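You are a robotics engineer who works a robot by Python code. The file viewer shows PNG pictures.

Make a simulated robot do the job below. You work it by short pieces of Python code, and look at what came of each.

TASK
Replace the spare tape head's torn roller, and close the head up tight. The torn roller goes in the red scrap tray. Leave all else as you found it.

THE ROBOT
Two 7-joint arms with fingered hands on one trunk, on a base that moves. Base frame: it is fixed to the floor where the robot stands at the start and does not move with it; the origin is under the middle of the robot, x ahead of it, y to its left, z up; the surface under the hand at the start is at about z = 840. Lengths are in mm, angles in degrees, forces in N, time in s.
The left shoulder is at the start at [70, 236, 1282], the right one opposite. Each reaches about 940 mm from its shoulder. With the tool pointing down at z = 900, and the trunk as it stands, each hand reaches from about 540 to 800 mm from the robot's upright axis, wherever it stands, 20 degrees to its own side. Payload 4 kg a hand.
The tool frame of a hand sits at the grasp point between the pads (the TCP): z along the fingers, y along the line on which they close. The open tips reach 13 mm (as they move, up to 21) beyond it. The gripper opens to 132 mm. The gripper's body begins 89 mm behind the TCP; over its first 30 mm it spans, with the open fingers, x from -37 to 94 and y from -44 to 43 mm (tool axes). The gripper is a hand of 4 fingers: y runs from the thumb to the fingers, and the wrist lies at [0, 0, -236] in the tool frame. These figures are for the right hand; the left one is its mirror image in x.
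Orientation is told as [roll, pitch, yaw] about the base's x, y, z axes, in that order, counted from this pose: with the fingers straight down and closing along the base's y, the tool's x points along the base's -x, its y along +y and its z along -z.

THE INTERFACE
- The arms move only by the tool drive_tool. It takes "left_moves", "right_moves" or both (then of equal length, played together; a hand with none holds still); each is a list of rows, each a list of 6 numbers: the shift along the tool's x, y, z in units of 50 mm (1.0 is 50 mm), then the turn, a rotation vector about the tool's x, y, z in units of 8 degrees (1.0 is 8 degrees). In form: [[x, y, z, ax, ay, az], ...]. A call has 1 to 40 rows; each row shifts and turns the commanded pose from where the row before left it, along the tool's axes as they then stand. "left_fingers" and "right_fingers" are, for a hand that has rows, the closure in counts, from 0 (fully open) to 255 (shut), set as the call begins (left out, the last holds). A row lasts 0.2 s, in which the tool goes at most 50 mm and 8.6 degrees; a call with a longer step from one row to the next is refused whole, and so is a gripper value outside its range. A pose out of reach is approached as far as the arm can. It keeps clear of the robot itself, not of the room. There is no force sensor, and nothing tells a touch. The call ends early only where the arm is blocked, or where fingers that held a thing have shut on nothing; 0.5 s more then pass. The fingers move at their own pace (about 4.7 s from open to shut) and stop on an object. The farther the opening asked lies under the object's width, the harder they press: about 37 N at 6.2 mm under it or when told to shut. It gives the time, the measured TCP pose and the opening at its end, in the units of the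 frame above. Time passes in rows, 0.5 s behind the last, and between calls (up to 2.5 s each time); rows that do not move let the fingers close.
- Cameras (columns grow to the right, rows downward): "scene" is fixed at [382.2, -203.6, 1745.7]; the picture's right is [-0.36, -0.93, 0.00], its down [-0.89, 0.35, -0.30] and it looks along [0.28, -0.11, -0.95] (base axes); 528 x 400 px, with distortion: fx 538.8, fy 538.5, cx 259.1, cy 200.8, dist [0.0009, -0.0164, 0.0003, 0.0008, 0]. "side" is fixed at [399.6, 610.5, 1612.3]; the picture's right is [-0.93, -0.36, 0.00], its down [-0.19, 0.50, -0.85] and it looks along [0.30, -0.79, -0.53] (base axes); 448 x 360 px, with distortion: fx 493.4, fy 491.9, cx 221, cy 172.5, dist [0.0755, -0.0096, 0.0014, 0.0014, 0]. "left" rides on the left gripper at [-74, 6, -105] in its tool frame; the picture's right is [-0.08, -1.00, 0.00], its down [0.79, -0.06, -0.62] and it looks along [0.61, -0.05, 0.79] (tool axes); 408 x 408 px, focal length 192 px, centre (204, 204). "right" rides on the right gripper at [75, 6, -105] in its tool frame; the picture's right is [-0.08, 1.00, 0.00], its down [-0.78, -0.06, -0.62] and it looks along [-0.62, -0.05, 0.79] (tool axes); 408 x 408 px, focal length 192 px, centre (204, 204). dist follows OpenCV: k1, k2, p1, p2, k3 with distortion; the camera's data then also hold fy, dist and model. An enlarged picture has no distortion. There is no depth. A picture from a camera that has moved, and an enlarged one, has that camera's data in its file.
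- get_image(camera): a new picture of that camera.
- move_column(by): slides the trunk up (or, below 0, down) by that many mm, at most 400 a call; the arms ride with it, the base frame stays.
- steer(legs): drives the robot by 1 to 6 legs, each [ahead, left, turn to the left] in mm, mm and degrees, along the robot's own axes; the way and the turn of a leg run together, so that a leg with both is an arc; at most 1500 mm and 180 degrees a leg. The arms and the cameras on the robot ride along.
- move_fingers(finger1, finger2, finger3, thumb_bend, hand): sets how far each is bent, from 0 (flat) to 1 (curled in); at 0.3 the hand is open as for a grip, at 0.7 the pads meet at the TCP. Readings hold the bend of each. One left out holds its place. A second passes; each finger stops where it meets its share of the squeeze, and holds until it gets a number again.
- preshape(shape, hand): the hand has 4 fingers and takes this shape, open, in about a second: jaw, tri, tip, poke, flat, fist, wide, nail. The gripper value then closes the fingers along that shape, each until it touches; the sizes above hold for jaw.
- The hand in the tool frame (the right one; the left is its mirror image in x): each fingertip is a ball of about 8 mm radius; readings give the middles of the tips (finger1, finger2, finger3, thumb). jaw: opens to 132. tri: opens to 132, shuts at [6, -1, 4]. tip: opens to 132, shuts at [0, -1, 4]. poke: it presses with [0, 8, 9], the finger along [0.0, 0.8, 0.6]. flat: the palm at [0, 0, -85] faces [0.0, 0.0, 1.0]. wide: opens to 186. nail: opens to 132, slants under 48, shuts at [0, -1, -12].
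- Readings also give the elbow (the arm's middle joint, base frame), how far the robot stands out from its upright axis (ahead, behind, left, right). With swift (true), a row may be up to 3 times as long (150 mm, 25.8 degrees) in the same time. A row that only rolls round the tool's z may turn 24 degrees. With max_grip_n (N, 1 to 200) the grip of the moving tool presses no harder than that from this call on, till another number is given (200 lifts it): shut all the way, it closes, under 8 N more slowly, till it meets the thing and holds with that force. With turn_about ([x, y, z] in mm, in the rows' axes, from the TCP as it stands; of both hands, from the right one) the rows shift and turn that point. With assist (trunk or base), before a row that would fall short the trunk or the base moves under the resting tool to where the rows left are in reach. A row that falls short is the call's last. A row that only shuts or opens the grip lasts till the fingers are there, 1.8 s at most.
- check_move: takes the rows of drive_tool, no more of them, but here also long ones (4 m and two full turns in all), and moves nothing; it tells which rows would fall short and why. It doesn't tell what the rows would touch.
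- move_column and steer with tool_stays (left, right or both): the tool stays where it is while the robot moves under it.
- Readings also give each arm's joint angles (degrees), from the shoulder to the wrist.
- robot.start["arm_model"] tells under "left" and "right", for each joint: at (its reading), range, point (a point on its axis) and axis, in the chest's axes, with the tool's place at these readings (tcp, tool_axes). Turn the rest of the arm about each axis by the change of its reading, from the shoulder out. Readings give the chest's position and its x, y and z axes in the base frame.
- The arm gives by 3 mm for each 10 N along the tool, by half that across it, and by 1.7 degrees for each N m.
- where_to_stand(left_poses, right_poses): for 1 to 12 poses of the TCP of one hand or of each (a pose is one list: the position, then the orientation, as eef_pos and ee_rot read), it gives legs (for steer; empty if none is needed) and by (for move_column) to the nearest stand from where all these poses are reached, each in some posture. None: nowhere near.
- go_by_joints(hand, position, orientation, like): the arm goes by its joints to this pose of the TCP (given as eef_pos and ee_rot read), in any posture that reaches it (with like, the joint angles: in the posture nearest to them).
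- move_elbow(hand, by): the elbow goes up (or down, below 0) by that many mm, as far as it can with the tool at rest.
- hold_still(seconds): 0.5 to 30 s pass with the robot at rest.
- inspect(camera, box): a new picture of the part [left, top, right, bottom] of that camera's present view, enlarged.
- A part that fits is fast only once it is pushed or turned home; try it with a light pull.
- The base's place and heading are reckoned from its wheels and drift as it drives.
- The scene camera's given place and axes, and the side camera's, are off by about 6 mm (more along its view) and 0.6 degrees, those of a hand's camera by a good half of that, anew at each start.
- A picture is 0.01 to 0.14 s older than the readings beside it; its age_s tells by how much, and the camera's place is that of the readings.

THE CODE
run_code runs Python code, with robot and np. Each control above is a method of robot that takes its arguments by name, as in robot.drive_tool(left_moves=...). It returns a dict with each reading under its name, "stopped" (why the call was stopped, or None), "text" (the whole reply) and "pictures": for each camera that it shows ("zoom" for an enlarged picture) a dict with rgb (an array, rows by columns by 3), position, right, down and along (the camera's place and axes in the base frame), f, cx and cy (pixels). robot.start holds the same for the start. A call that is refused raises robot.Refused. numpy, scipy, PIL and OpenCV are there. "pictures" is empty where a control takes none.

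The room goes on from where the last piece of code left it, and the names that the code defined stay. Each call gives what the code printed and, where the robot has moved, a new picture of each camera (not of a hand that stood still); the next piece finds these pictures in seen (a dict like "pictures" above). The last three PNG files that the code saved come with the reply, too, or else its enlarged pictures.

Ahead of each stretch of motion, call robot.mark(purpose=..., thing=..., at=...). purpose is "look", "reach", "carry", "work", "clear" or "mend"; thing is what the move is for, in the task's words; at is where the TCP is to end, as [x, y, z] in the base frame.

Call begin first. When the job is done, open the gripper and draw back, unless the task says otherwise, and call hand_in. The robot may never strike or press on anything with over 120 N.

Request:
begin()

```text
The code runs in /workdir/runs/start0.
time: 0.0
left_eef_pos: [482.5, -54.1, 1026.9]
left_ee_rot: [-0.1, 0.1, 0.0]
left_finger_gap: 131.9
left_shape: jaw
left_bend: [0.3, 0.3, 0.3, 0.3]
left_fingertips: [[-22.3, 74.3, 4.9], [-0.1, 73.9, 5.1], [22.7, 73.8, 5.5], [0.3, -76.1, 4.1]]
left_joint angles: [105.6, 3.1, -98.6, 91.2, -81.8, 15.3, -92.0]
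left_elbow: [409.5, 222.7, 1369.8]
right_eef_pos: [448.5, -482.7, 1078.8]
right_ee_rot: [0.0, 0.0, 0.1]
right_finger_gap: 131.9
right_shape: jaw
right_bend: [0.3, 0.3, 0.3, 0.3]
right_fingertips: [[23.3, 73.5, 4.9], [-0.1, 74.1, 5.2], [-23.3, 73.8, 5.0], [0.2, -75.1, 3.9]]
right_joint angles: [-18.6, 124.3, 10.4, 106.7, -68.9, 27.4, 30.8]
right_elbow: [162.3, -519.7, 1462.5]
trunk travel left (down, up): [-761.0, 179.0]
robot x, y, heading: [1.7, -0.0, -0.1]
stands out: [583.0, 288.0, 298.0, 603.0]
chest position: [4.2, -2.6, 1281.1]
chest axes: [[1.0, 0.0, -0.0033], [0.0, 1.0, 0.0019], [0.0033, -0.0019, 1.0]]
at 0 s; pictures: scene, right, left, side
```

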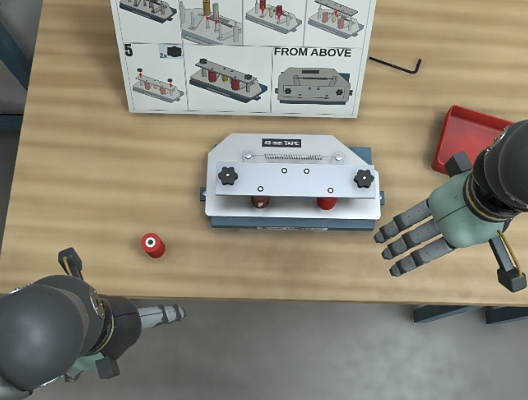

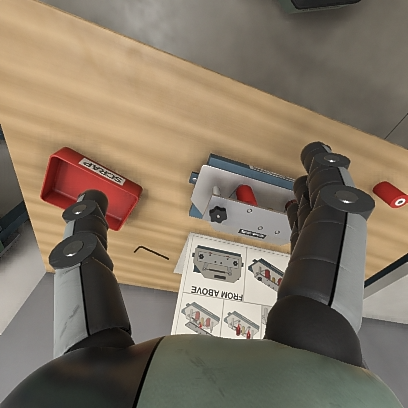

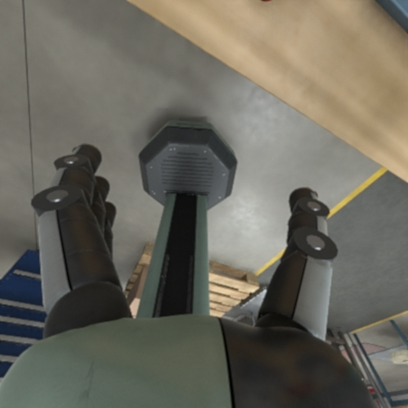

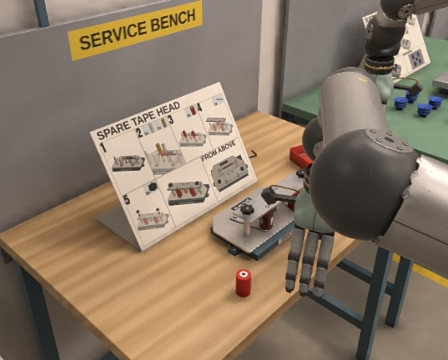

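```python
from PIL import Image
import cv2, json
def save(p,name,scale=1):
    im=Image.fromarray(np.asarray(p['rgb']).astype(np.uint8))
    if scale!=1: im=im.resize((int(im.width*scale),int(im.height*scale)),Image.LANCZOS)
    im.save(name); return im
def zoom(cam,box,name=None,scale=1):
    r=robot.inspect(camera=cam,box=box)
    p=r['pictures']['zoom']
    if name: save(p,name,scale)
    return p
p=zoom('side',[85,75,265,255],'a.png',2)
print(p['rgb'].shape,{k:v for k,v in p.items() if k!='rgb'})
p=zoom('scene',[110,0,380,130],'b.png',2)
print(p['rgb'].shape)
p=zoom('scene',[190,110,400,250],'c.png',2)
print(robot.start.keys())
print(robot.start['arm_model'])
```

```text
(358, 448, 3) {'position': array([ 399.6,  610.5, 1612.3]), 'right': array([-0.933, -0.36 ,  0.   ]), 'down': array([-0.1915,  0.4963, -0.8468]), 'along': array([ 0.3048, -0.79  , -0.532 ]), 'f': 982.3, 'cx': 314.9, 'cy': 194.1, 'age_s': 0.103}
(399, 528, 3)
dict_keys(['stopped', 'text', 'time', 'left_eef_pos', 'left_ee_rot', 'left_finger_gap', 'left_shape', 'left_bend', 'left_fingertips', 'left_joint angles', 'left_elbow', 'right_eef_pos', 'right_ee_rot', 'right_finger_gap', 'right_shape', 'right_bend', 'right_fingertips', 'right_joint angles', 'right_elbow', 'trunk travel left (down, up)', 'robot x, y, heading', 'stands out', 'chest position', 'chest axes', 'pictures', 'arm_model'])
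{'left': {'at': [105.63, 3.1, -98.65, 91.15, -81.84, 15.32, -92.03], 'range': [[-66.0, 170.0], [-23.0, 147.0], [-147.0, 147.0], [2.0, 144.0], [-84.0, 84.0], [-115.0, 115.0], [-172.0, 172.0]], 'point': [[65.7, 164.7, 0.2], [65.7, 238.0, 0.0], [165.8, 243.7, 28.4], [402.3, 226.0, 90.6], [453.1, -49.9, 61.6], [474.2, -49.3, -14.0], [474.5, -49.5, -69.0]], 'axis': [[0.0, -1.0, 0.0019], [-0.2727, 0.0018, 0.9621], [-0.9607, -0.0547, -0.2722], [0.2618, 0.1483, -0.9537], [-0.9624, -0.0348, -0.2696], [-0.0353, 0.9994, -0.0032], [-0.0056, 0.003, 1.0]], 'slides': [False, False, False, False, False, False, False], 'tcp': [475.5, -50.1, -250.3], 'tool_axes': [[-1.0, 0.0001, -0.0056], [0.0001, 1.0, -0.003], [0.0056, -0.003, -1.0]]}, 'right': {'at': [-18.6, 124.31, 10.42, 106.7, -68.86, 27.42, 30.82], 'range': [[-66.0, 170.0], [-23.0, 147.0], [-147.0, 147.0], [2.0, 144.0], [-84.0, 84.0], [-115.0, 115.0], [-172.0, 172.0]], 'point': [[65.7, -159.8, 0.8], [65.7, -233.1, 0.9], [84.3, -319.0, 56.8], [158.3, -516.4, 182.0], [421.3, -446.6, 108.0], [440.2, -477.8, 38.6], [440.5, -478.0, -16.4]], 'axis': [[0.0, -1.0, 0.0019], [-0.9488, 0.0006, 0.3158], [0.178, -0.8249, 0.5364], [0.0849, 0.556, 0.8268], [0.4522, -0.7609, 0.4653], [0.8587, 0.5124, 0.0034], [0.0056, -0.0028, -1.0]], 'slides': [False, False, False, False, False, False, False], 'tcp': [441.5, -478.5, -197.8], 'tool_axes': [[-1.0, -0.0001, -0.0056], [-0.0001, 1.0, -0.0028], [0.0056, -0.0028, -1.0]]}}
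at 0 s; pictures: a.png, b.png, c.png
```

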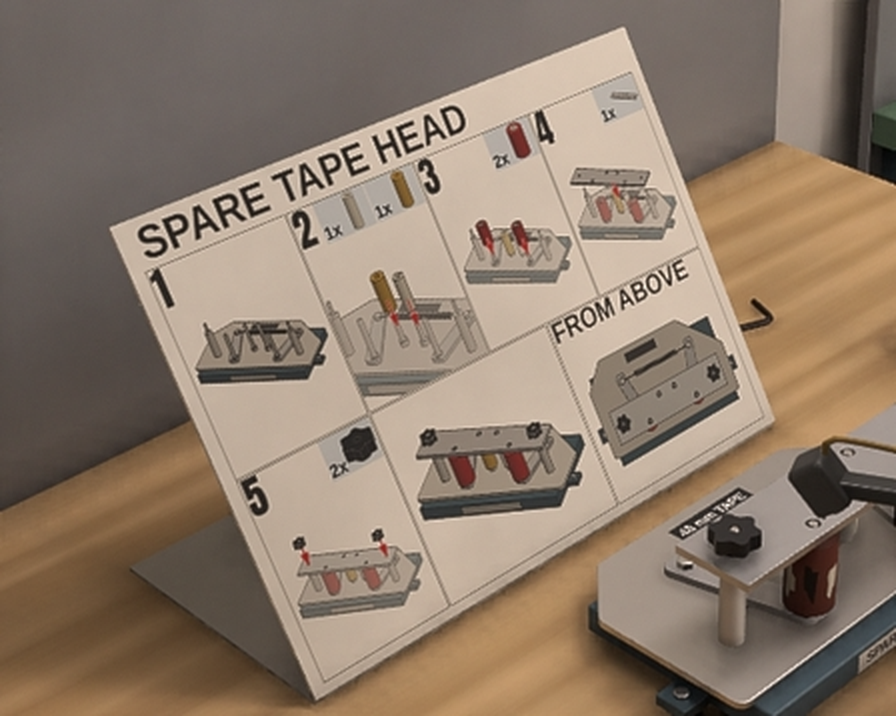

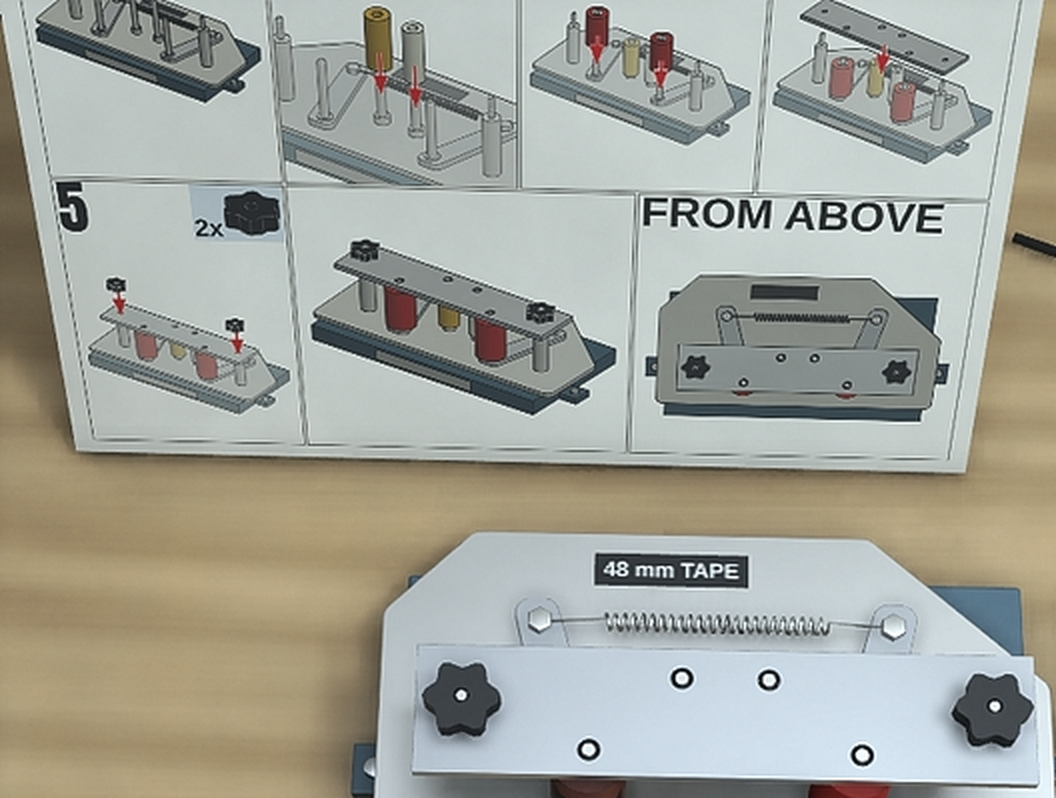

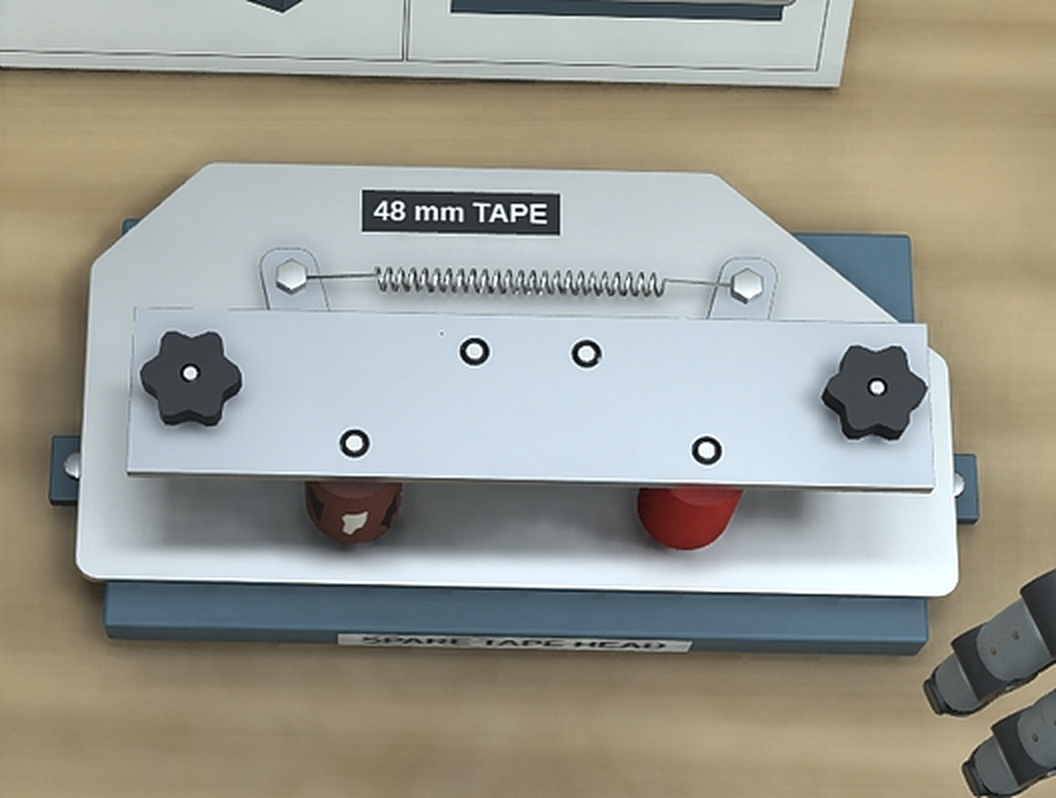

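```python
p=zoom('side',[135,100,215,180],'a.png',2)
p=zoom('side',[205,185,305,305],'b.png',2)
p=zoom('right',[180,145,310,255],'c.png',2)
for k,v in robot.start['pictures'].items(): print(k,{a:b for a,b in v.items() if a!='rgb'})
```

```text
scene {'position': array([ 382.2, -203.6, 1745.7]), 'right': array([-0.364 , -0.9314,  0.    ]), 'down': array([-0.8877,  0.347 , -0.3026]), 'along': array([ 0.2818, -0.1102, -0.9531]), 'f': 538.8, 'cx': 259.1, 'cy': 200.8, 'fy': 538.5, 'dist': array([ 0.0009, -0.0164,  0.0003,  0.0008,  0.    ]), 'model': 'radial', 'age_s': 0.1}
right {'position': array([ 374.8, -477.3, 1183.9]), 'right': array([0.0772, 0.997 , 0.0026]), 'down': array([ 0.7854, -0.0625,  0.6158]), 'along': array([ 0.6141, -0.0455, -0.7879]), 'f': 191.7, 'cx': 204.0, 'cy': 204.0, 'age_s': 0.035}
left {'position': array([ 555.5,  -48. , 1131.8]), 'right': array([ 0.0774, -0.997 , -0.0025]), 'down': array([-0.7847, -0.0625,  0.6166]), 'along': array([-0.6149, -0.0457, -0.7872]), 'f': 191.7, 'cx': 204.0, 'cy': 204.0, 'age_s': 0.037}
side {'position': array([ 399.6,  610.5, 1612.3]), 'right': array([-0.933, -0.36 ,  0.   ]), 'down': array([-0.1915,  0.4963, -0.8468]), 'along': array([ 0.3048, -0.79  , -0.532 ]), 'f': 493.4, 'cx': 221.0, 'cy': 172.5, 'fy': 491.9, 'dist': array([ 0.0755, -0.0096,  0.0014,  0.0014,  0.    ]), 'model': 'radial', 'age_s': 0.103}
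at 0 s; pictures: a.png, b.png, c.png
```

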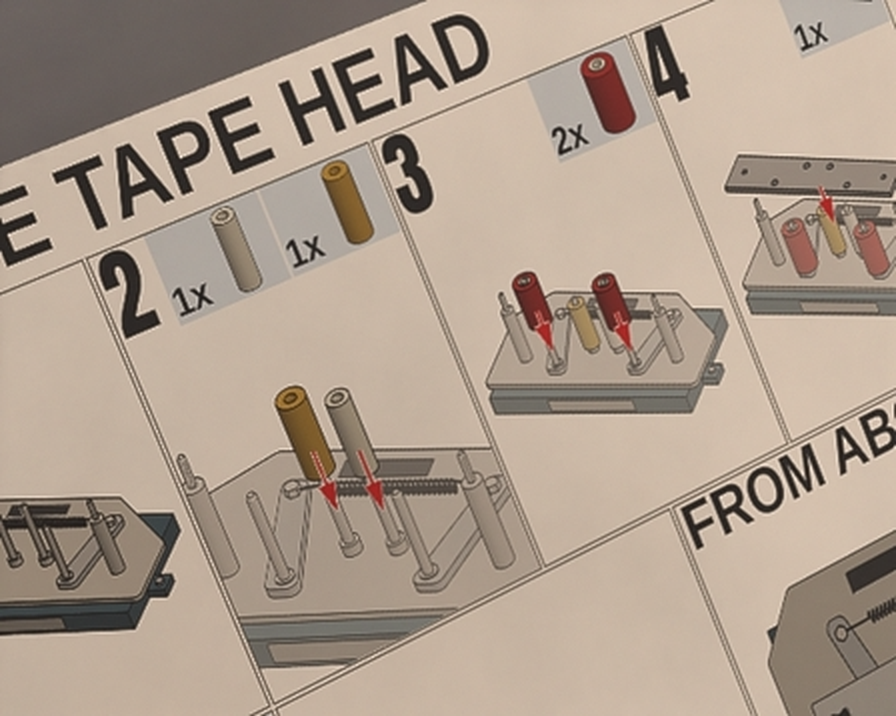

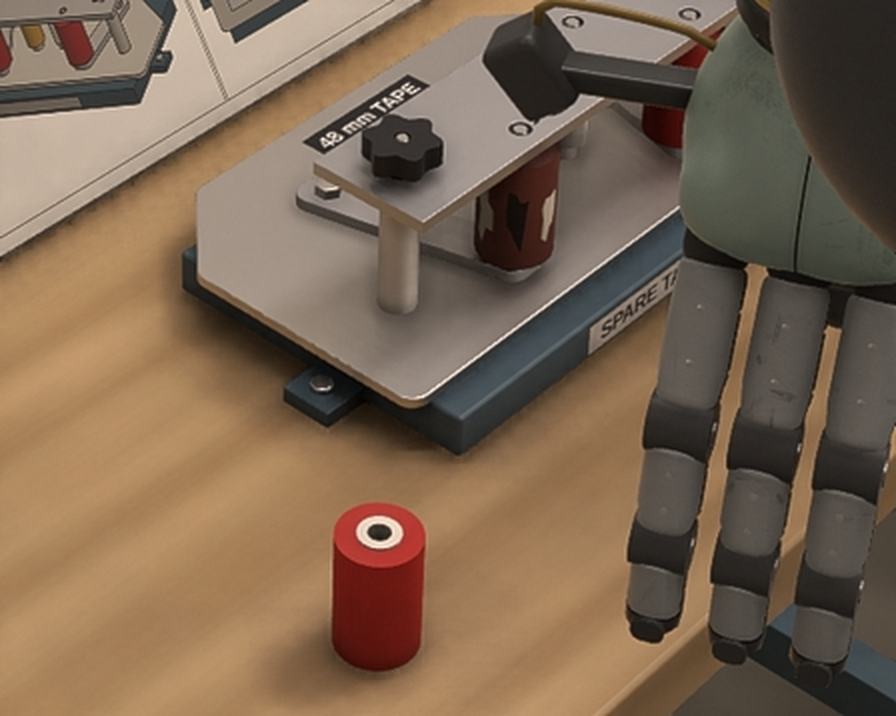

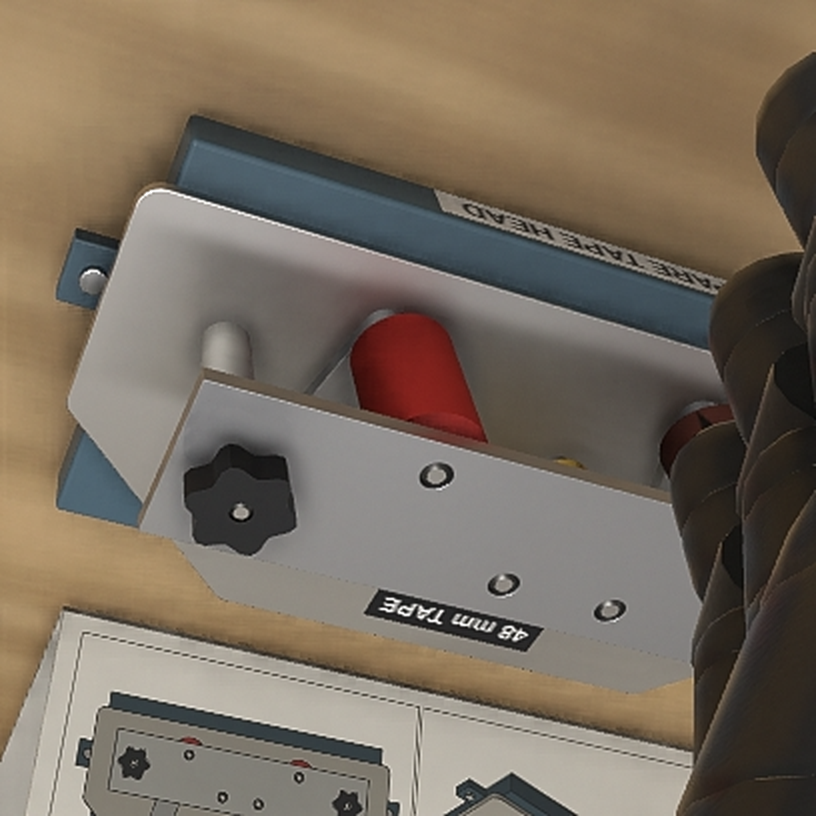

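```python
p=zoom('scene',[112,0,200,66],'a.png',2)
p=zoom('scene',[175,0,263,66],'b.png',2)
p=zoom('side',[222,190,297,250],'c.png',2)
```

```text
at 0 s; pictures: a.png, b.png, c.png
```

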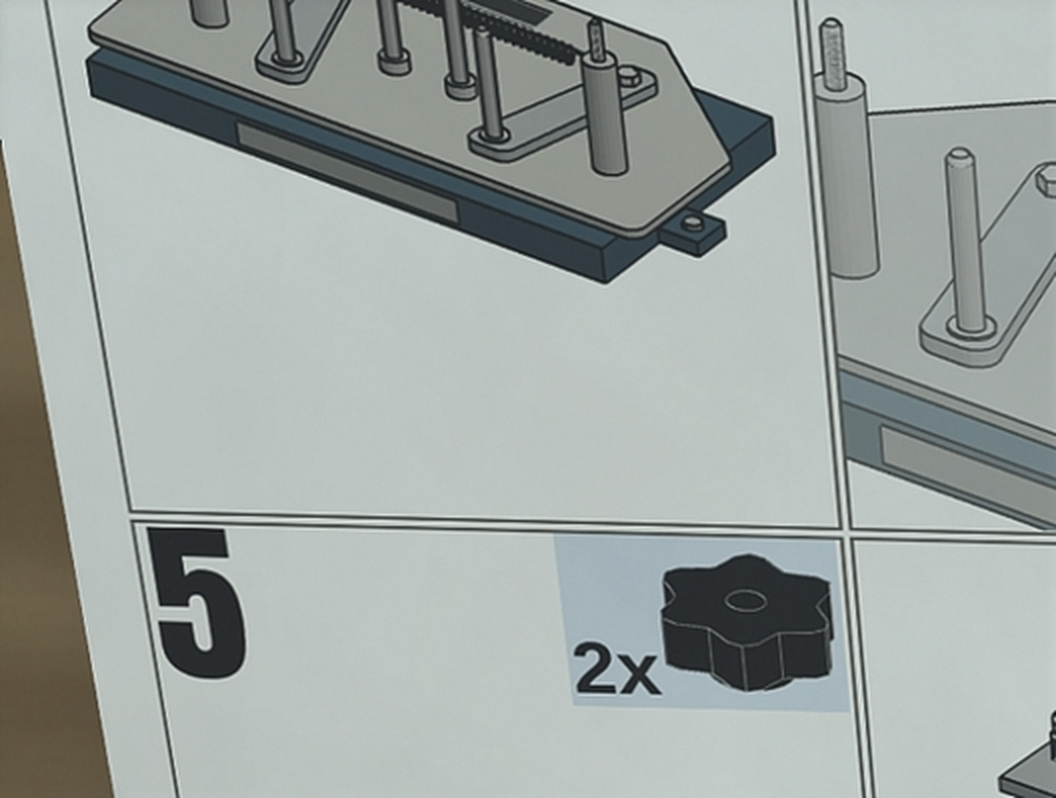

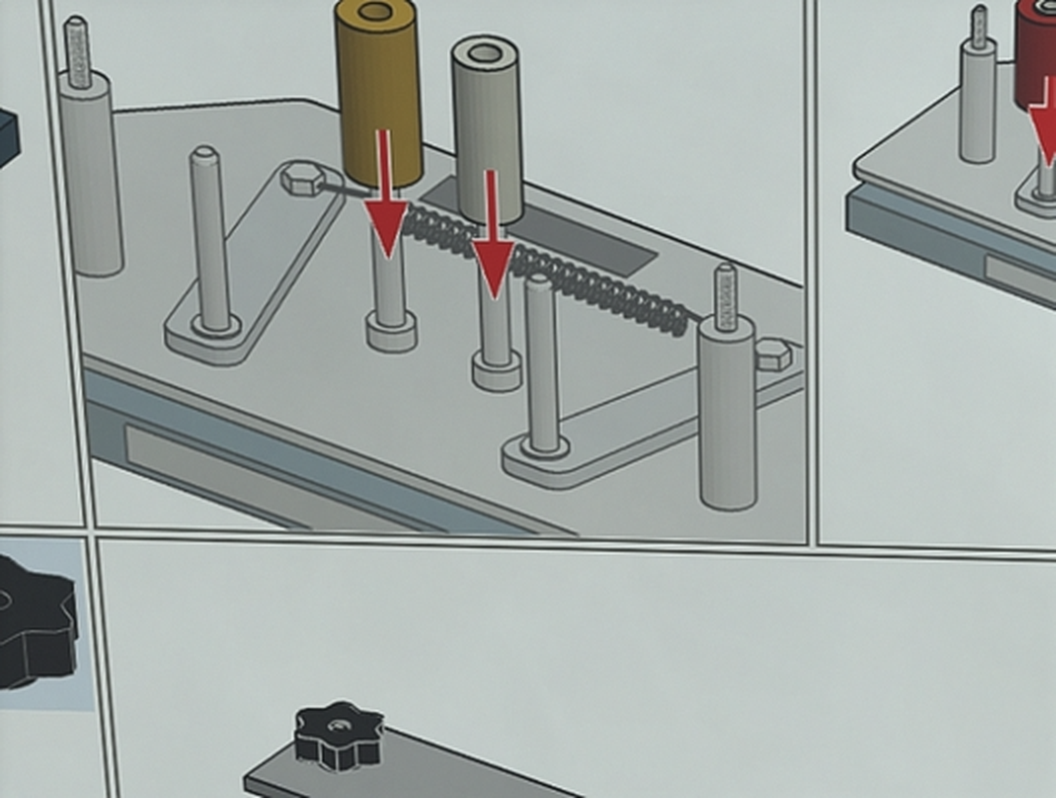

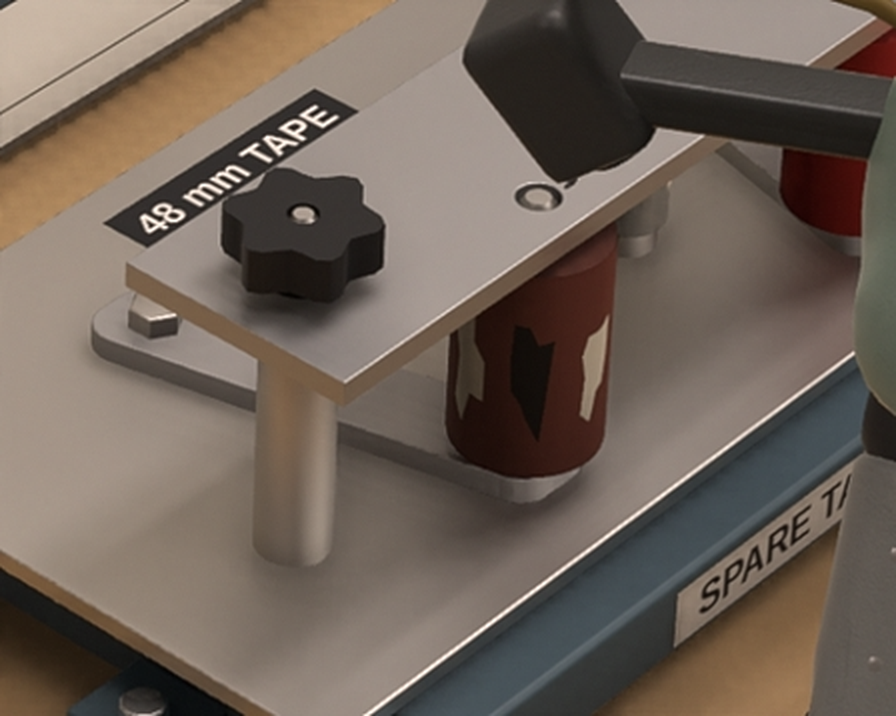

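```python
from scipy.spatial.transform import Rotation as Rot
from scipy.optimize import least_squares
def ray(p,u,v):
    d=p['along']+p['right']*(u-p['cx'])/p['f']+p['down']*(v-p['cy'])/p.get('fy',p['f'])
    return np.array(p['position'],float),d/np.linalg.norm(d)
def proj(p,X):
    d=np.asarray(X,float)-p['position']
    z=d@p['along']
    return np.stack([p['cx']+p['f']*(d@p['right'])/z,p['cy']+p.get('fy',p['f'])*(d@p['down'])/z],-1)
def onz(p,u,v,z):
    o,d=ray(p,u,v); return o+d*(z-o[2])/d[2]
def tri(obs):
    A=np.zeros((3,3));b=np.zeros(3);rs=[]
    for p,u,v in obs:
        o,d=ray(p,u,v);M=np.eye(3)-np.outer(d,d);A+=M;b+=M@o;rs.append((o,d,M))
    X=np.linalg.solve(A,b)
    return X,[round(float(np.linalg.norm(M@(X-o))),1) for o,d,M in rs]
np.set_printoptions(precision=2,suppress=True,linewidth=150)
Z={}
Z['scL']=zoom('scene',[205,145,293,211],'a.png',2)
Z['scR']=zoom('scene',[295,148,383,214],'b.png',2)
Z['scN']=zoom('scene',[110,210,198,276],'c.png',2)
for k,p in Z.items(): print(k,p['f'],p['cx'],p['cy'],p['rgb'].shape)
```

```text
scL 3233.0 324.6 336.4 (399, 528, 3)
scR 3233.0 -215.2 318.2 (399, 528, 3)
scN 3230.0 894.2 -53.6 (399, 528, 3)
at 0 s; pictures: a.png, b.png, c.png
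```

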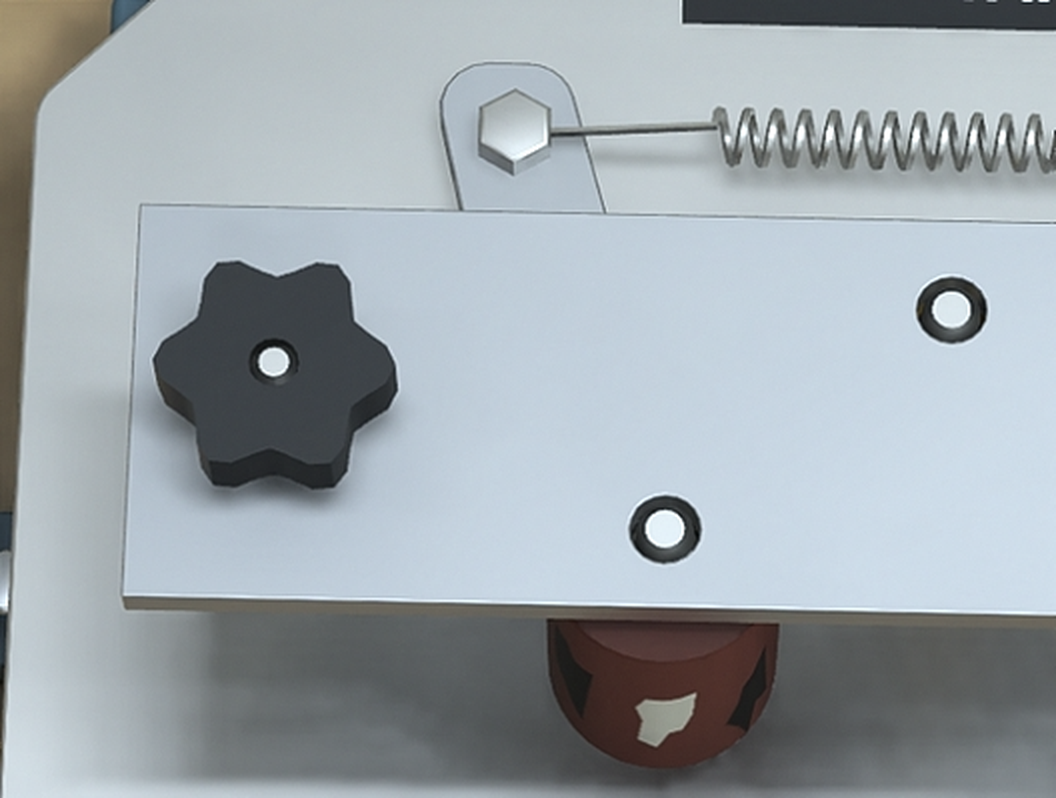

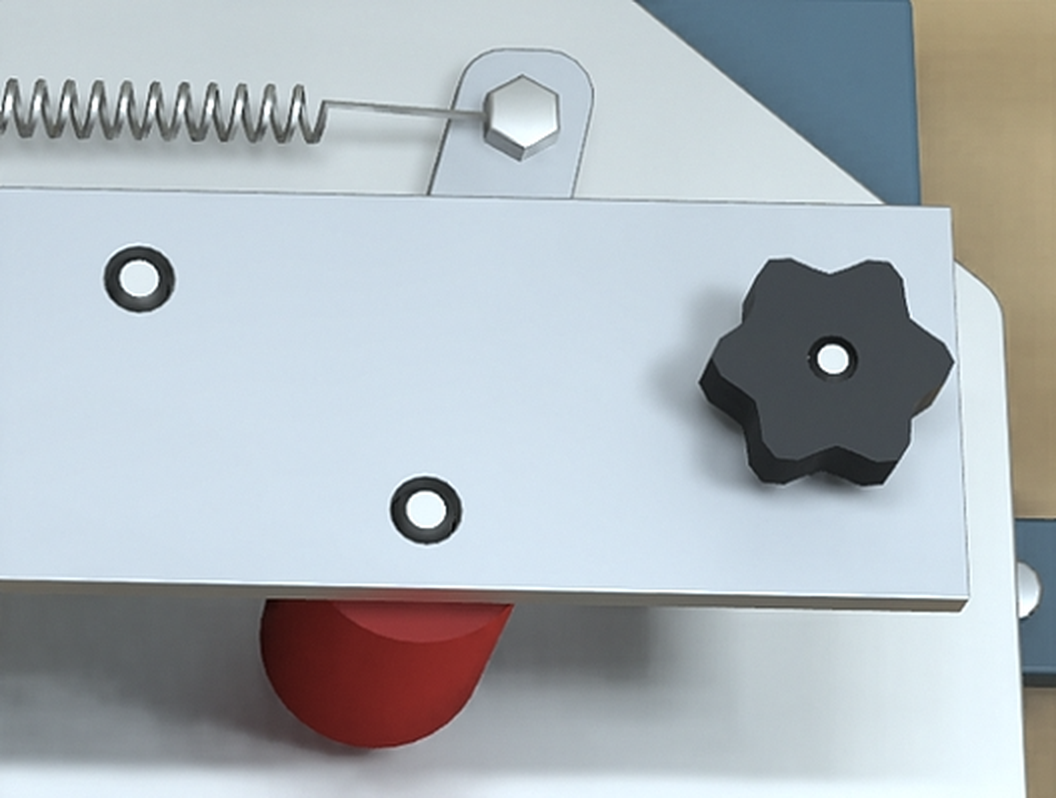

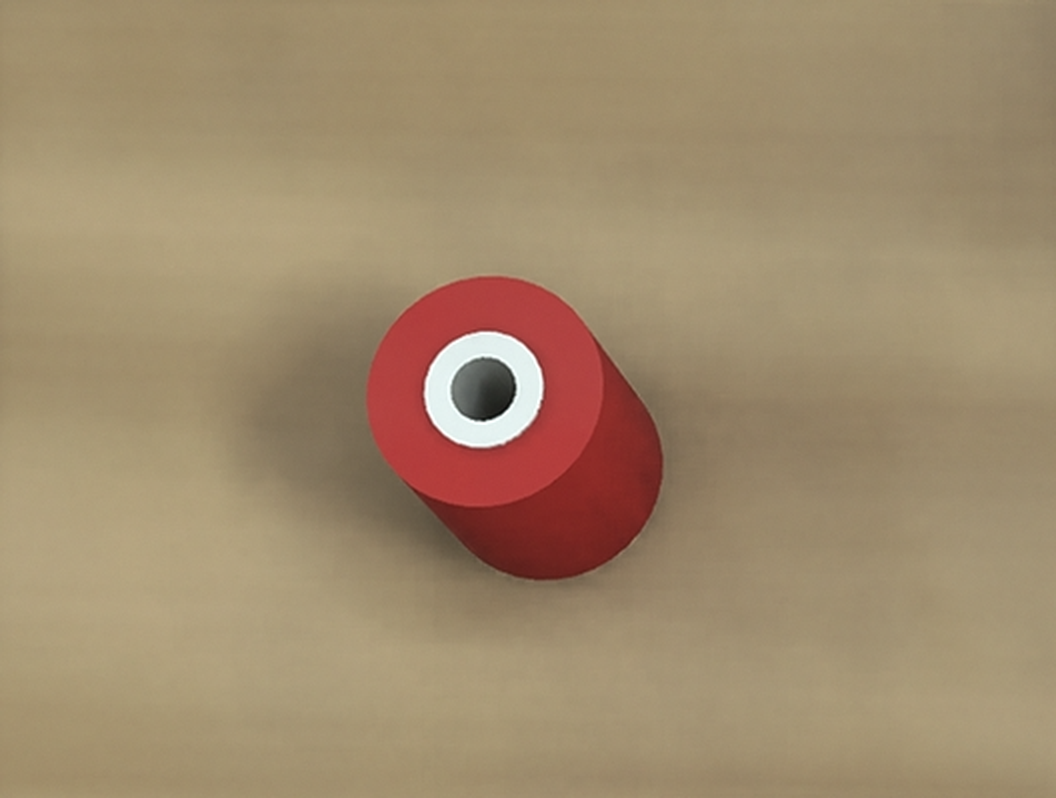

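```python
Z['siL']=zoom('side',[226,178,301,238],'a.png',2)
Z['siN']=zoom('side',[206,252,281,312],'b.png',2)
Z['rR']=zoom('right',[200,170,290,260],'c.png',2)
for k,p in Z.items(): print(k,p['f'],p['cx'],p['cy'],p['rgb'].shape)
```

```text
scL 3233.0 324.6 336.4 (399, 528, 3)
scR 3233.0 -215.2 318.2 (399, 528, 3)
scN 3230.0 894.2 -53.6 (399, 528, 3)
siL 2941.6 -28.9 -32.9 (358, 448, 3)
siN 2955.5 89.8 -474.7 (358, 448, 3)
rR 869.2 18.1 154.1 (408, 408, 3)
at 0 s; pictures: a.png, b.png, c.png
```

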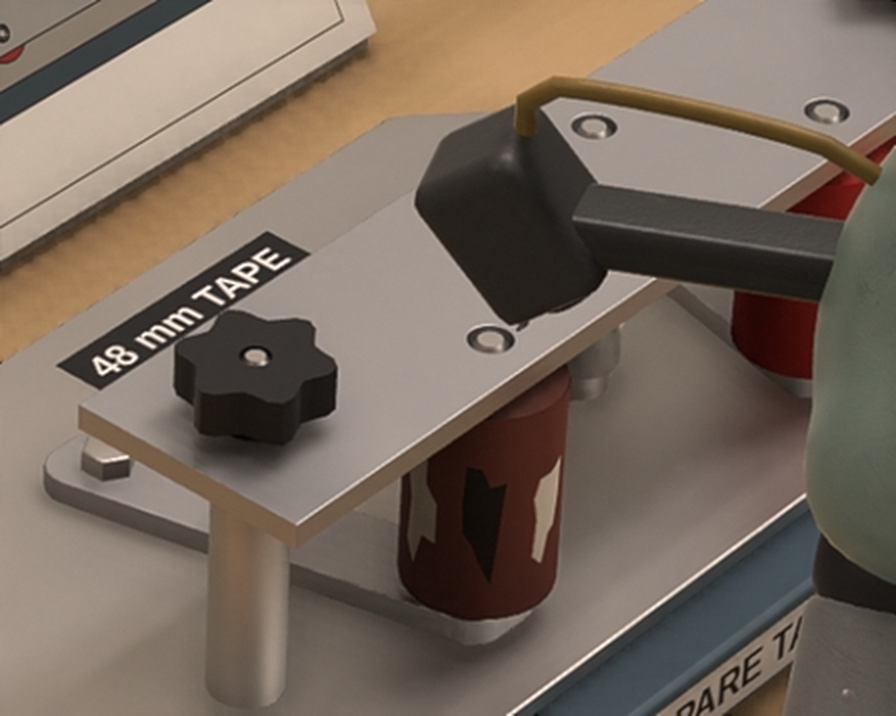

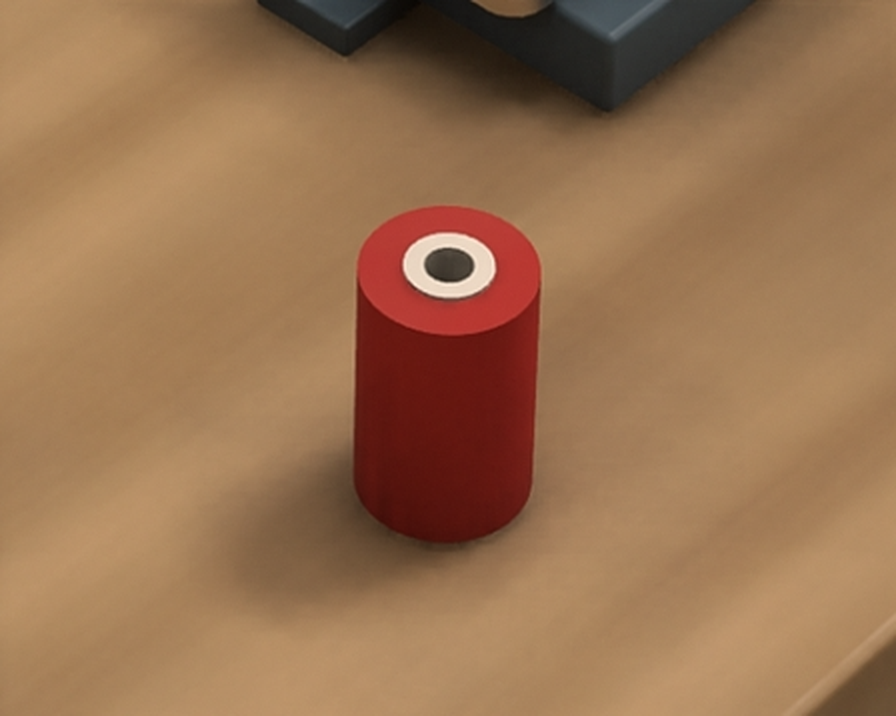

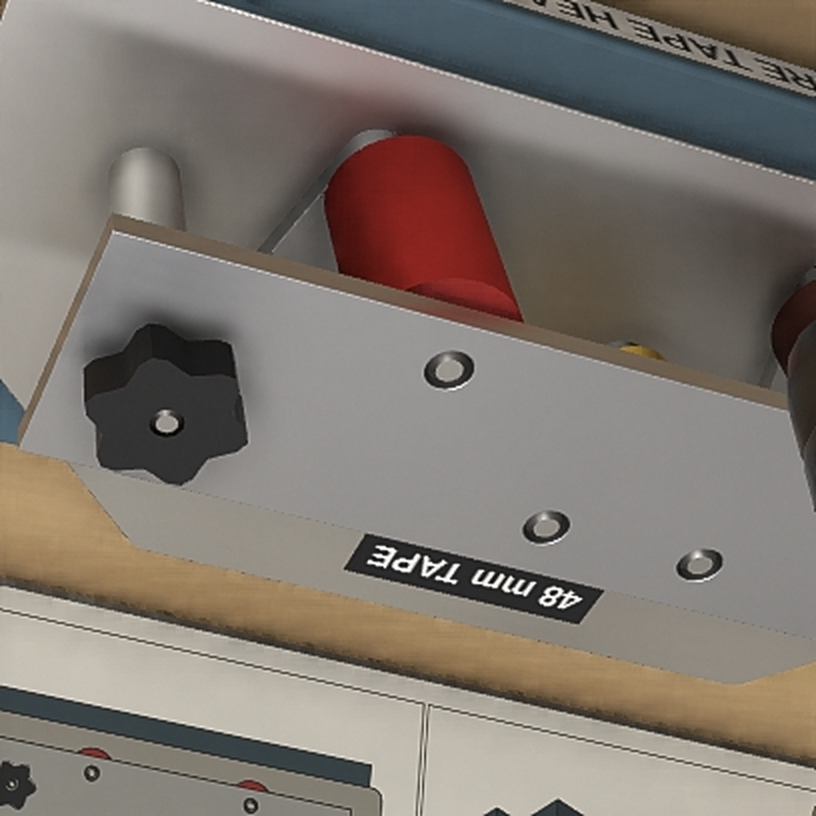

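```python
Z['rN']=zoom('right',[340,160,408,228],'a.png',2)
Z['scT']=zoom('scene',[360,60,528,290],'b.png',2)
Z['rT']=zoom('right',[30,130,180,280],'c.png',2)
for k,p in Z.items(): print(k,p['f'],p['cx'],p['cy'],p['rgb'].shape)
```

```text
scL 3233.0 324.6 336.4 (399, 528, 3)
scR 3233.0 -215.2 318.2 (399, 528, 3)
scN 3230.0 894.2 -53.6 (399, 528, 3)
siL 2941.6 -28.9 -32.9 (358, 448, 3)
siN 2955.5 89.8 -474.7 (358, 448, 3)
rR 869.2 18.1 154.1 (408, 408, 3)
rN 1150.4 -816.0 264.0 (408, 408, 3)
scT 934.1 60.3 244.4 (399, 528, 3)
rT 521.5 473.3 201.3 (408, 408, 3)
at 0 s; pictures: a.png, b.png, c.png
```

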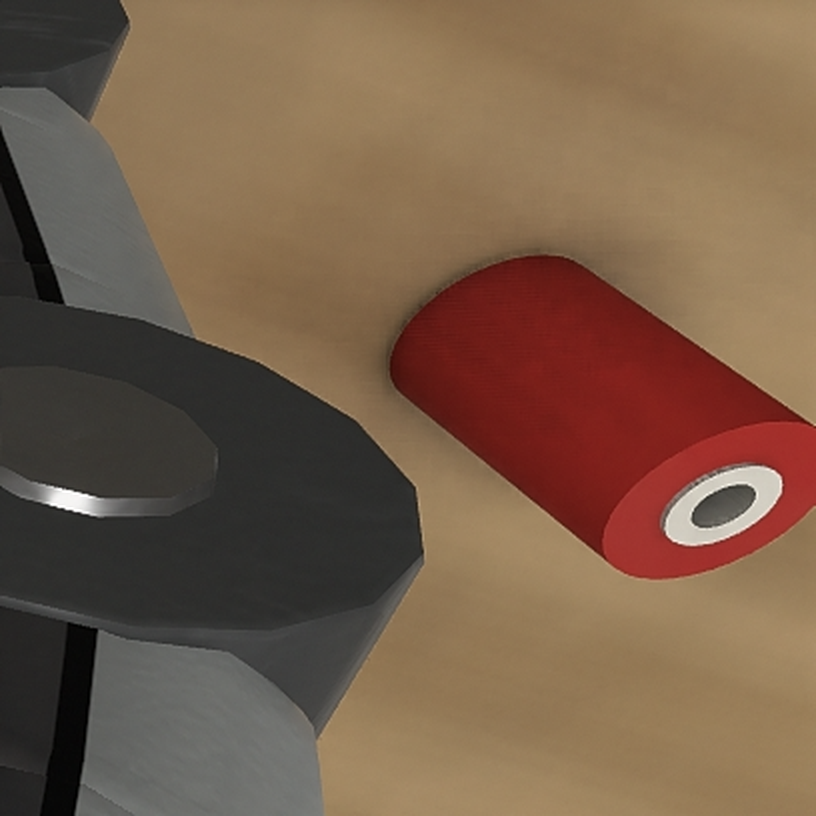

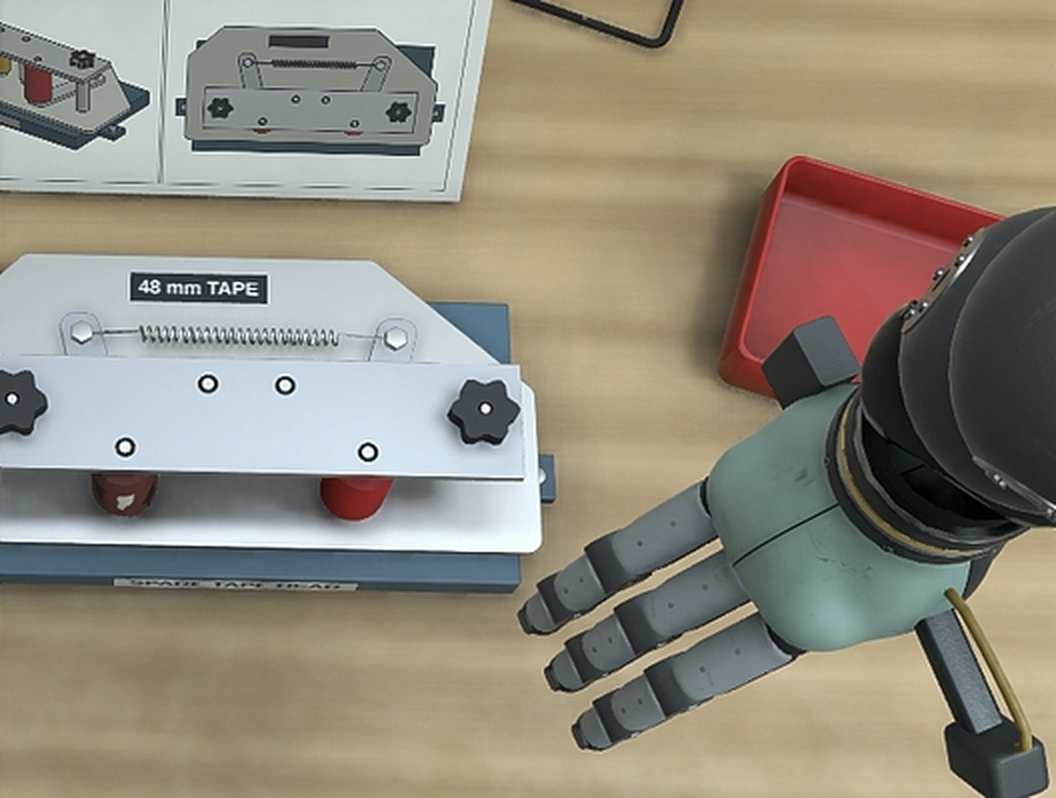

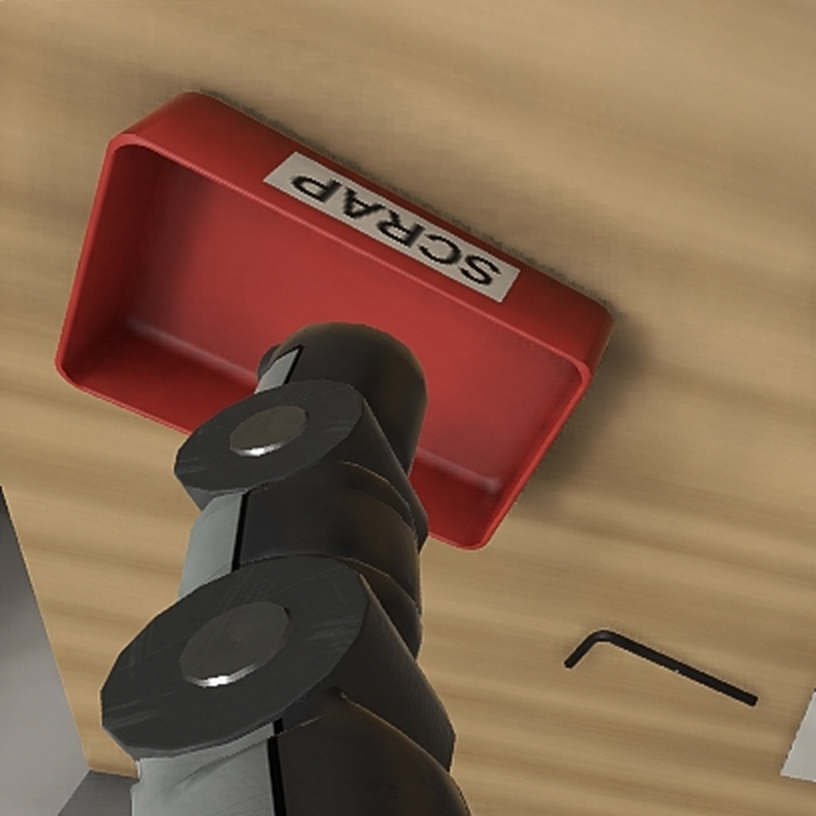

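```python
CAM={'sc':'scene','si':'side'}
OBS=[]  # (cam, picture, name, u, v)
def add(cam,key,d,s=2):
    for n,(u,v) in d.items(): OBS.append((cam,Z[key],n,u/s,v/s))
add('scene','scL',dict(KA=(273.5,361),S1=(664.5,528),S3=(951.5,309.5),PBL=(140,204),PFL=(122,596)))
add('scene','scR',dict(KB=(833,358.5),S2=(426,509.5),S4=(139,278.5),PBR=(950.5,208),PFR=(969,597.5)))
add('scene','scN',dict(N=(484,389)))
add('side','siL',dict(KA=(256,355),S1=(490.5,338),S4=(594,125),S2=(827,110),PBL=(79,404),PFL=(297,524)))
add('side','siN',dict(N=(449.5,264.5)))
add('right','rR',dict(KB=(166.5,423),S2=(449,370),S4=(546.5,527),S3=(699.5,564.5),PFR=(112,232),PBR=(19,445)))
add('right','rN',dict(N=(723,505.5)))
names=sorted({o[2] for o in OBS})
for n in names: print(n,*tri([(o[1],o[3],o[4]) for o in OBS if o[2]==n]))
CORR={c:np.zeros(6) for c in ['scene','side','right','left']}
def cp(p,cam,c=None):
    c=CORR[cam] if c is None else c
    M=np.stack([p['right'],p['down'],p['along']],1)
    U,_,Vt=np.linalg.svd(M);M=U@Vt
    M2=M@Rot.from_rotvec(np.radians(c[3:])).as_matrix()
    q=dict(p);q['position']=p['position']+M@c[:3];q['right'],q['down'],q['along']=M2.T
    return q
def bundle(levels=(),extra=None,verbose=True):
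    cams=list(CORR); names=sorted({o[2] for o in OBS}); 
    names=[n for n in names if sum(o[2]==n for o in OBS)>1]
    X0=[tri([(cp(o[1],o[0]),o[3],o[4]) for o in OBS if o[2]==n])[0] for n in names]
    def res(x):
        C={c:x[6*i:6*i+6] for i,c in enumerate(cams)};P=dict(zip(names,x[24:].reshape(-1,3)));r=[]
        for cam,p,n,u,v in OBS:
            if n not in P: continue
            q=cp(p,cam,C[cam]);d=np.linalg.norm(P[n]-q['position'])
            r+=list((proj(q,P[n])-[u,v])*d/q['f']/(0.15 if cam in('scene','side') else 0.3))
        for c in cams:
            s=np.array([3.5,3.5,6,.35,.35,.35])*(1 if c in('scene','side') else .55)
            r+=list(C[c]/s)
        for L in levels:
            z=np.array([P[n][2] for n in L]);r+=list((z-z.mean())/0.1)
        if extra: r+=list(extra(C,P))
        return np.array(r)
    s=least_squares(res,np.r_[np.concatenate([CORR[c] for c in cams]),np.ravel(X0)])
    for i,c in enumerate(cams): CORR[c]=s.x[6*i:6*i+6]
    P=dict(zip(names,s.x[24:].reshape(-1,3)))
    cov=np.linalg.inv(s.jac.T@s.jac);sd=np.sqrt(np.diag(cov))
    if verbose:
        print('cost',s.cost,len(s.fun)-len(s.x))
        for c in cams: print(c,CORR[c])
        for i,n in enumerate(names): print(n,P[n],sd[24+3*i:27+3*i])
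    return P
LV=[['KA','KB'],['S1','S2','S3','S4'],['PBL','PFL','PBR','PFR']]
P=bundle(LV)
for a,b in [('KA','KB'),('PBL','PBR'),('PFL','PFR'),('PBL','PFL'),('PBR','PFR'),('S1','S2')]:
    d=P[b]-P[a];print(a,b,np.linalg.norm(d),np.degrees(np.arctan2(d[1],d[0])))
```

```text
KA [ 675.51 -265.97  941.87] [2.7, 2.7]
KB [ 596.71 -468.5   936.56] [0.6, 0.6]
N [ 631.17 -112.36  888.35] [3.1, 2.9, 0.3]
PBL [ 708.84 -258.16  926.77] [2.8, 2.8]
PBR [ 615.16 -498.18  920.06] [0.7, 0.7]
PFL [ 657.07 -236.72  927.15] [2.6, 2.6]
PFR [ 563.46 -476.64  919.65] [0.6, 0.6]
S1 [ 639.97 -307.56  926.76] [2.4, 2.4]
S2 [ 597.73 -412.68  925.  ] [2.1, 2.3, 0.8]
S3 [ 658.42 -355.67  923.92] [0.0, 0.0]
S4 [ 641.95 -389.52  925.44] [2.1, 2.5, 0.9]
cost 2.8436004405076347 27
scene [ 1.7   0.14  0.39 -0.18  0.24 -0.16]
side [-0.63 -0.6  -0.87  0.21  0.13  0.11]
right [ 0.42 -0.1   0.34 -0.04 -0.06 -0.12]
left [ 0.  0. -0.  0.  0. -0.]
KA [ 672.45 -269.53  944.51] [2.55 1.97 3.01]
KB [ 590.1  -469.17  944.52] [2.48 2.08 3.02]
N [ 628.41 -116.37  890.24] [2.47 2.23 3.18]
PBL [ 705.7  -261.75  929.38] [2.68 2.03 3.07]
PBR [ 607.91 -498.01  929.36] [2.58 2.19 3.07]
PFL [ 654.15 -240.53  929.39] [2.51 1.99 3.07]
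PFR [ 556.87 -476.96  929.39] [2.43 2.1  3.07]
S1 [ 636.89 -311.06  929.66] [2.5  1.94 3.08]
S2 [ 594.08 -414.55  929.67] [2.46 1.99 3.09]
S3 [ 651.86 -358.39  929.67] [2.58 1.97 3.08]
S4 [ 638.16 -391.62  929.67] [2.56 1.99 3.09]
KA KB 215.95012609343783 -112.41644121093343
PBL PBR 255.69177471284297 -112.48479424760914
PFL PFR 255.65881189834172 -112.36691100548062
PBL PFL 55.7398365476446 157.62683157427466
PBR PFR 55.21378043143573 157.59312834335387
S1 S2 111.99950325950317 -112.4721314163782
at 0 s; pictures: none, as the robot has not moved
```

```python
TH=-22.45
def Rz(a): return Rot.from_euler('z',a,degrees=True).as_matrix()
def B(X): return Rz(-TH)@np.asarray(X,float)   # bench-aligned: ahead,left,up
sc=cp(robot.start['pictures']['scene'],'scene')
for n,(u,v,z) in dict(edgeL=(130,297,840),edgeR=(520,305,840),leftedge=(12,200,840),boardL=(129,113,840),boardR=(357,118,840),baseFL=(211,227,840),baseFR=(374,231,840),hex=(415,71,840)).items():
    print(n,onz(sc,u,v,z),B(onz(sc,u,v,z)))
for n in P: print(n,B(P[n]))
rT=cp(Z['rT'],'right');sT=cp(Z['scT'],'scene')
X,e=tri([(rT,482/2,548/2),(sT,792/2,157/2)]);print('tray rim corner',X,e,B(X))
tz=X[2]
cs=[onz(rT,u/2,v/2,tz) for u,v in [(112,135),(592,366),(484,553),(52,378)]]
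for c in cs: print(c,B(c))
TRAY=np.mean(cs,0);print('tray',TRAY,B(TRAY))
si=cp(Z['siL'],'side')
def zon(p,u,v,xy):
    o,d=ray(p,u,v);t=((np.array(xy[:2])-o[:2])@d[:2])/(d[:2]@d[:2]);return o+t*d
print('plate bottom',zon(si,297/2,546/2,P['PFL']))
# knob
sL=cp(Z['scL'],'scene')
for u,v in [(152,360),(396,364),(228,262),(329,264),(218,460),(323,462),(277,276),(272,447)]:
    X=onz(sL,u/2,v/2,944);d=X-P['KA'];print(np.hypot(*d[:2]),np.degrees(np.arctan2(d[1],d[0])))
X=onz(si,287/2,403/2,944);print(X,zon(si,287/2,444/2,X))
sN=cp(Z['siN'],'side');X=onz(sN,448/2,335/2,889.3);print(X,np.hypot(*(X-P['N'])[:2]),zon(sN,444/2,542/2,X))
c=P['S1'][:2]+16*(si['position']-P['S1'])[:2]/np.linalg.norm((si['position']-P['S1'])[:2]);print('torn bottom',zon(si,478/2,619/2,c),'top',zon(si,490/2,420/2,c))
print(robot.start['text'])
```

```text
edgeL [565.97 -51.   840.  ] [542.55 168.99 840.  ]
edgeR [ 318.52 -651.34  840.  ] [ 543.11 -480.34  840.  ]
leftedge [803.18  92.   840.  ] [707.17 391.75 840.  ]
boardL [ 891.06 -149.51  840.  ] [880.62 202.1  840.  ]
boardR [ 729.22 -539.9   840.  ] [ 880.13 -220.51  840.  ]
baseFL [ 630.6  -217.42  840.  ] [665.84  39.87 840.  ]
baseFR [ 521.8  -478.18  840.  ] [ 664.86 -242.67  840.  ]
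hex [ 779.44 -684.13  840.  ] [ 981.62 -334.63  840.  ]
KA [724.41   7.69 944.51]
KB [ 724.54 -208.26  944.52]
N [625.22 132.42 890.24]
PBL [752.17  27.58 929.38]
PBR [ 752.02 -228.12  929.36]
PFL [696.43  27.5  929.39]
PFR [ 696.8  -228.16  929.39]
S1 [707.41 -44.27 929.66]
S2 [ 707.37 -156.27  929.67]
S3 [739.32 -82.3  929.67]
S4 [ 739.35 -118.24  929.67]
tray rim corner [ 676.07 -695.6   877.59] [0.9, 0.9] [ 890.46 -384.71  877.59]
[ 488.86 -745.01  877.59] [ 736.32 -501.86  877.59]
[ 587.14 -621.89  877.59] [ 780.13 -350.54  877.59]
[ 678.85 -694.76  877.59] [ 892.72 -382.87  877.59]
[ 577.32 -820.23  877.59] [ 846.79 -537.6   877.59]
tray [ 583.04 -720.47  877.59] [ 813.99 -443.22  877.59]
plate bottom [ 654.04 -240.57  924.23]
16.05592918910133 67.54177575888004
16.11793418130255 -111.87472072979834
15.509147521769473 2.7189547020650577
15.60806268740292 -48.23266995080971
15.343297674466728 131.27058819120953
15.403187909790725 -175.47909060724194
12.201426489503786 -22.297637662085656
11.794927986673713 158.6139465548008
[ 662.21 -257.54  944.  ] [ 661.92 -257.62  934.28]
[ 623.38 -100.89  889.3 ] 16.272434257939942 [ 622.94 -101.03  839.64]
torn bottom [ 632.08 -295.77  871.75] top [ 632.09 -295.77  921.39]
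time: 0.0
left_eef_pos: [482.5, -54.1, 1026.9]
left_ee_rot: [-0.1, 0.1, 0.0]
left_finger_gap: 131.9
left_shape: jaw
left_bend: [0.3, 0.3, 0.3, 0.3]
left_fingertips: [[-22.3, 74.3, 4.9], [-0.1, 73.9, 5.1], [22.7, 73.8, 5.5], [0.3, -76.1, 4.1]]
left_joint angles: [105.6, 3.1, -98.6, 91.2, -81.8, 15.3, -92.0]
left_elbow: [409.5, 222.7, 1369.8]
right_eef_pos: [448.5, -482.7, 1078.8]
right_ee_rot: [0.0, 0.0, 0.1]
right_finger_gap: 131.9
right_shape: jaw
right_bend: [0.3, 0.3, 0.3, 0.3]
right_fingertips: [[23.3, 73.5, 4.9], [-0.1, 74.1, 5.2], [-23.3, 73.8, 5.0], [0.2, -75.1, 3.9]]
right_joint angles: [-18.6, 124.3, 10.4, 106.7, -68.9, 27.4, 30.8]
right_elbow: [162.3, -519.7, 1462.5]
trunk travel left (down, up): [-761.0, 179.0]
robot x, y, heading: [1.7, -0.0, -0.1]
stands out: [583.0, 288.0, 298.0, 603.0]
chest position: [4.2, -2.6, 1281.1]
chest axes: [[1.0, 0.0, -0.0033], [0.0, 1.0, 0.0019], [0.0033, -0.0019, 1.0]]
at 0 s; pictures: none, as the robot has not moved
```

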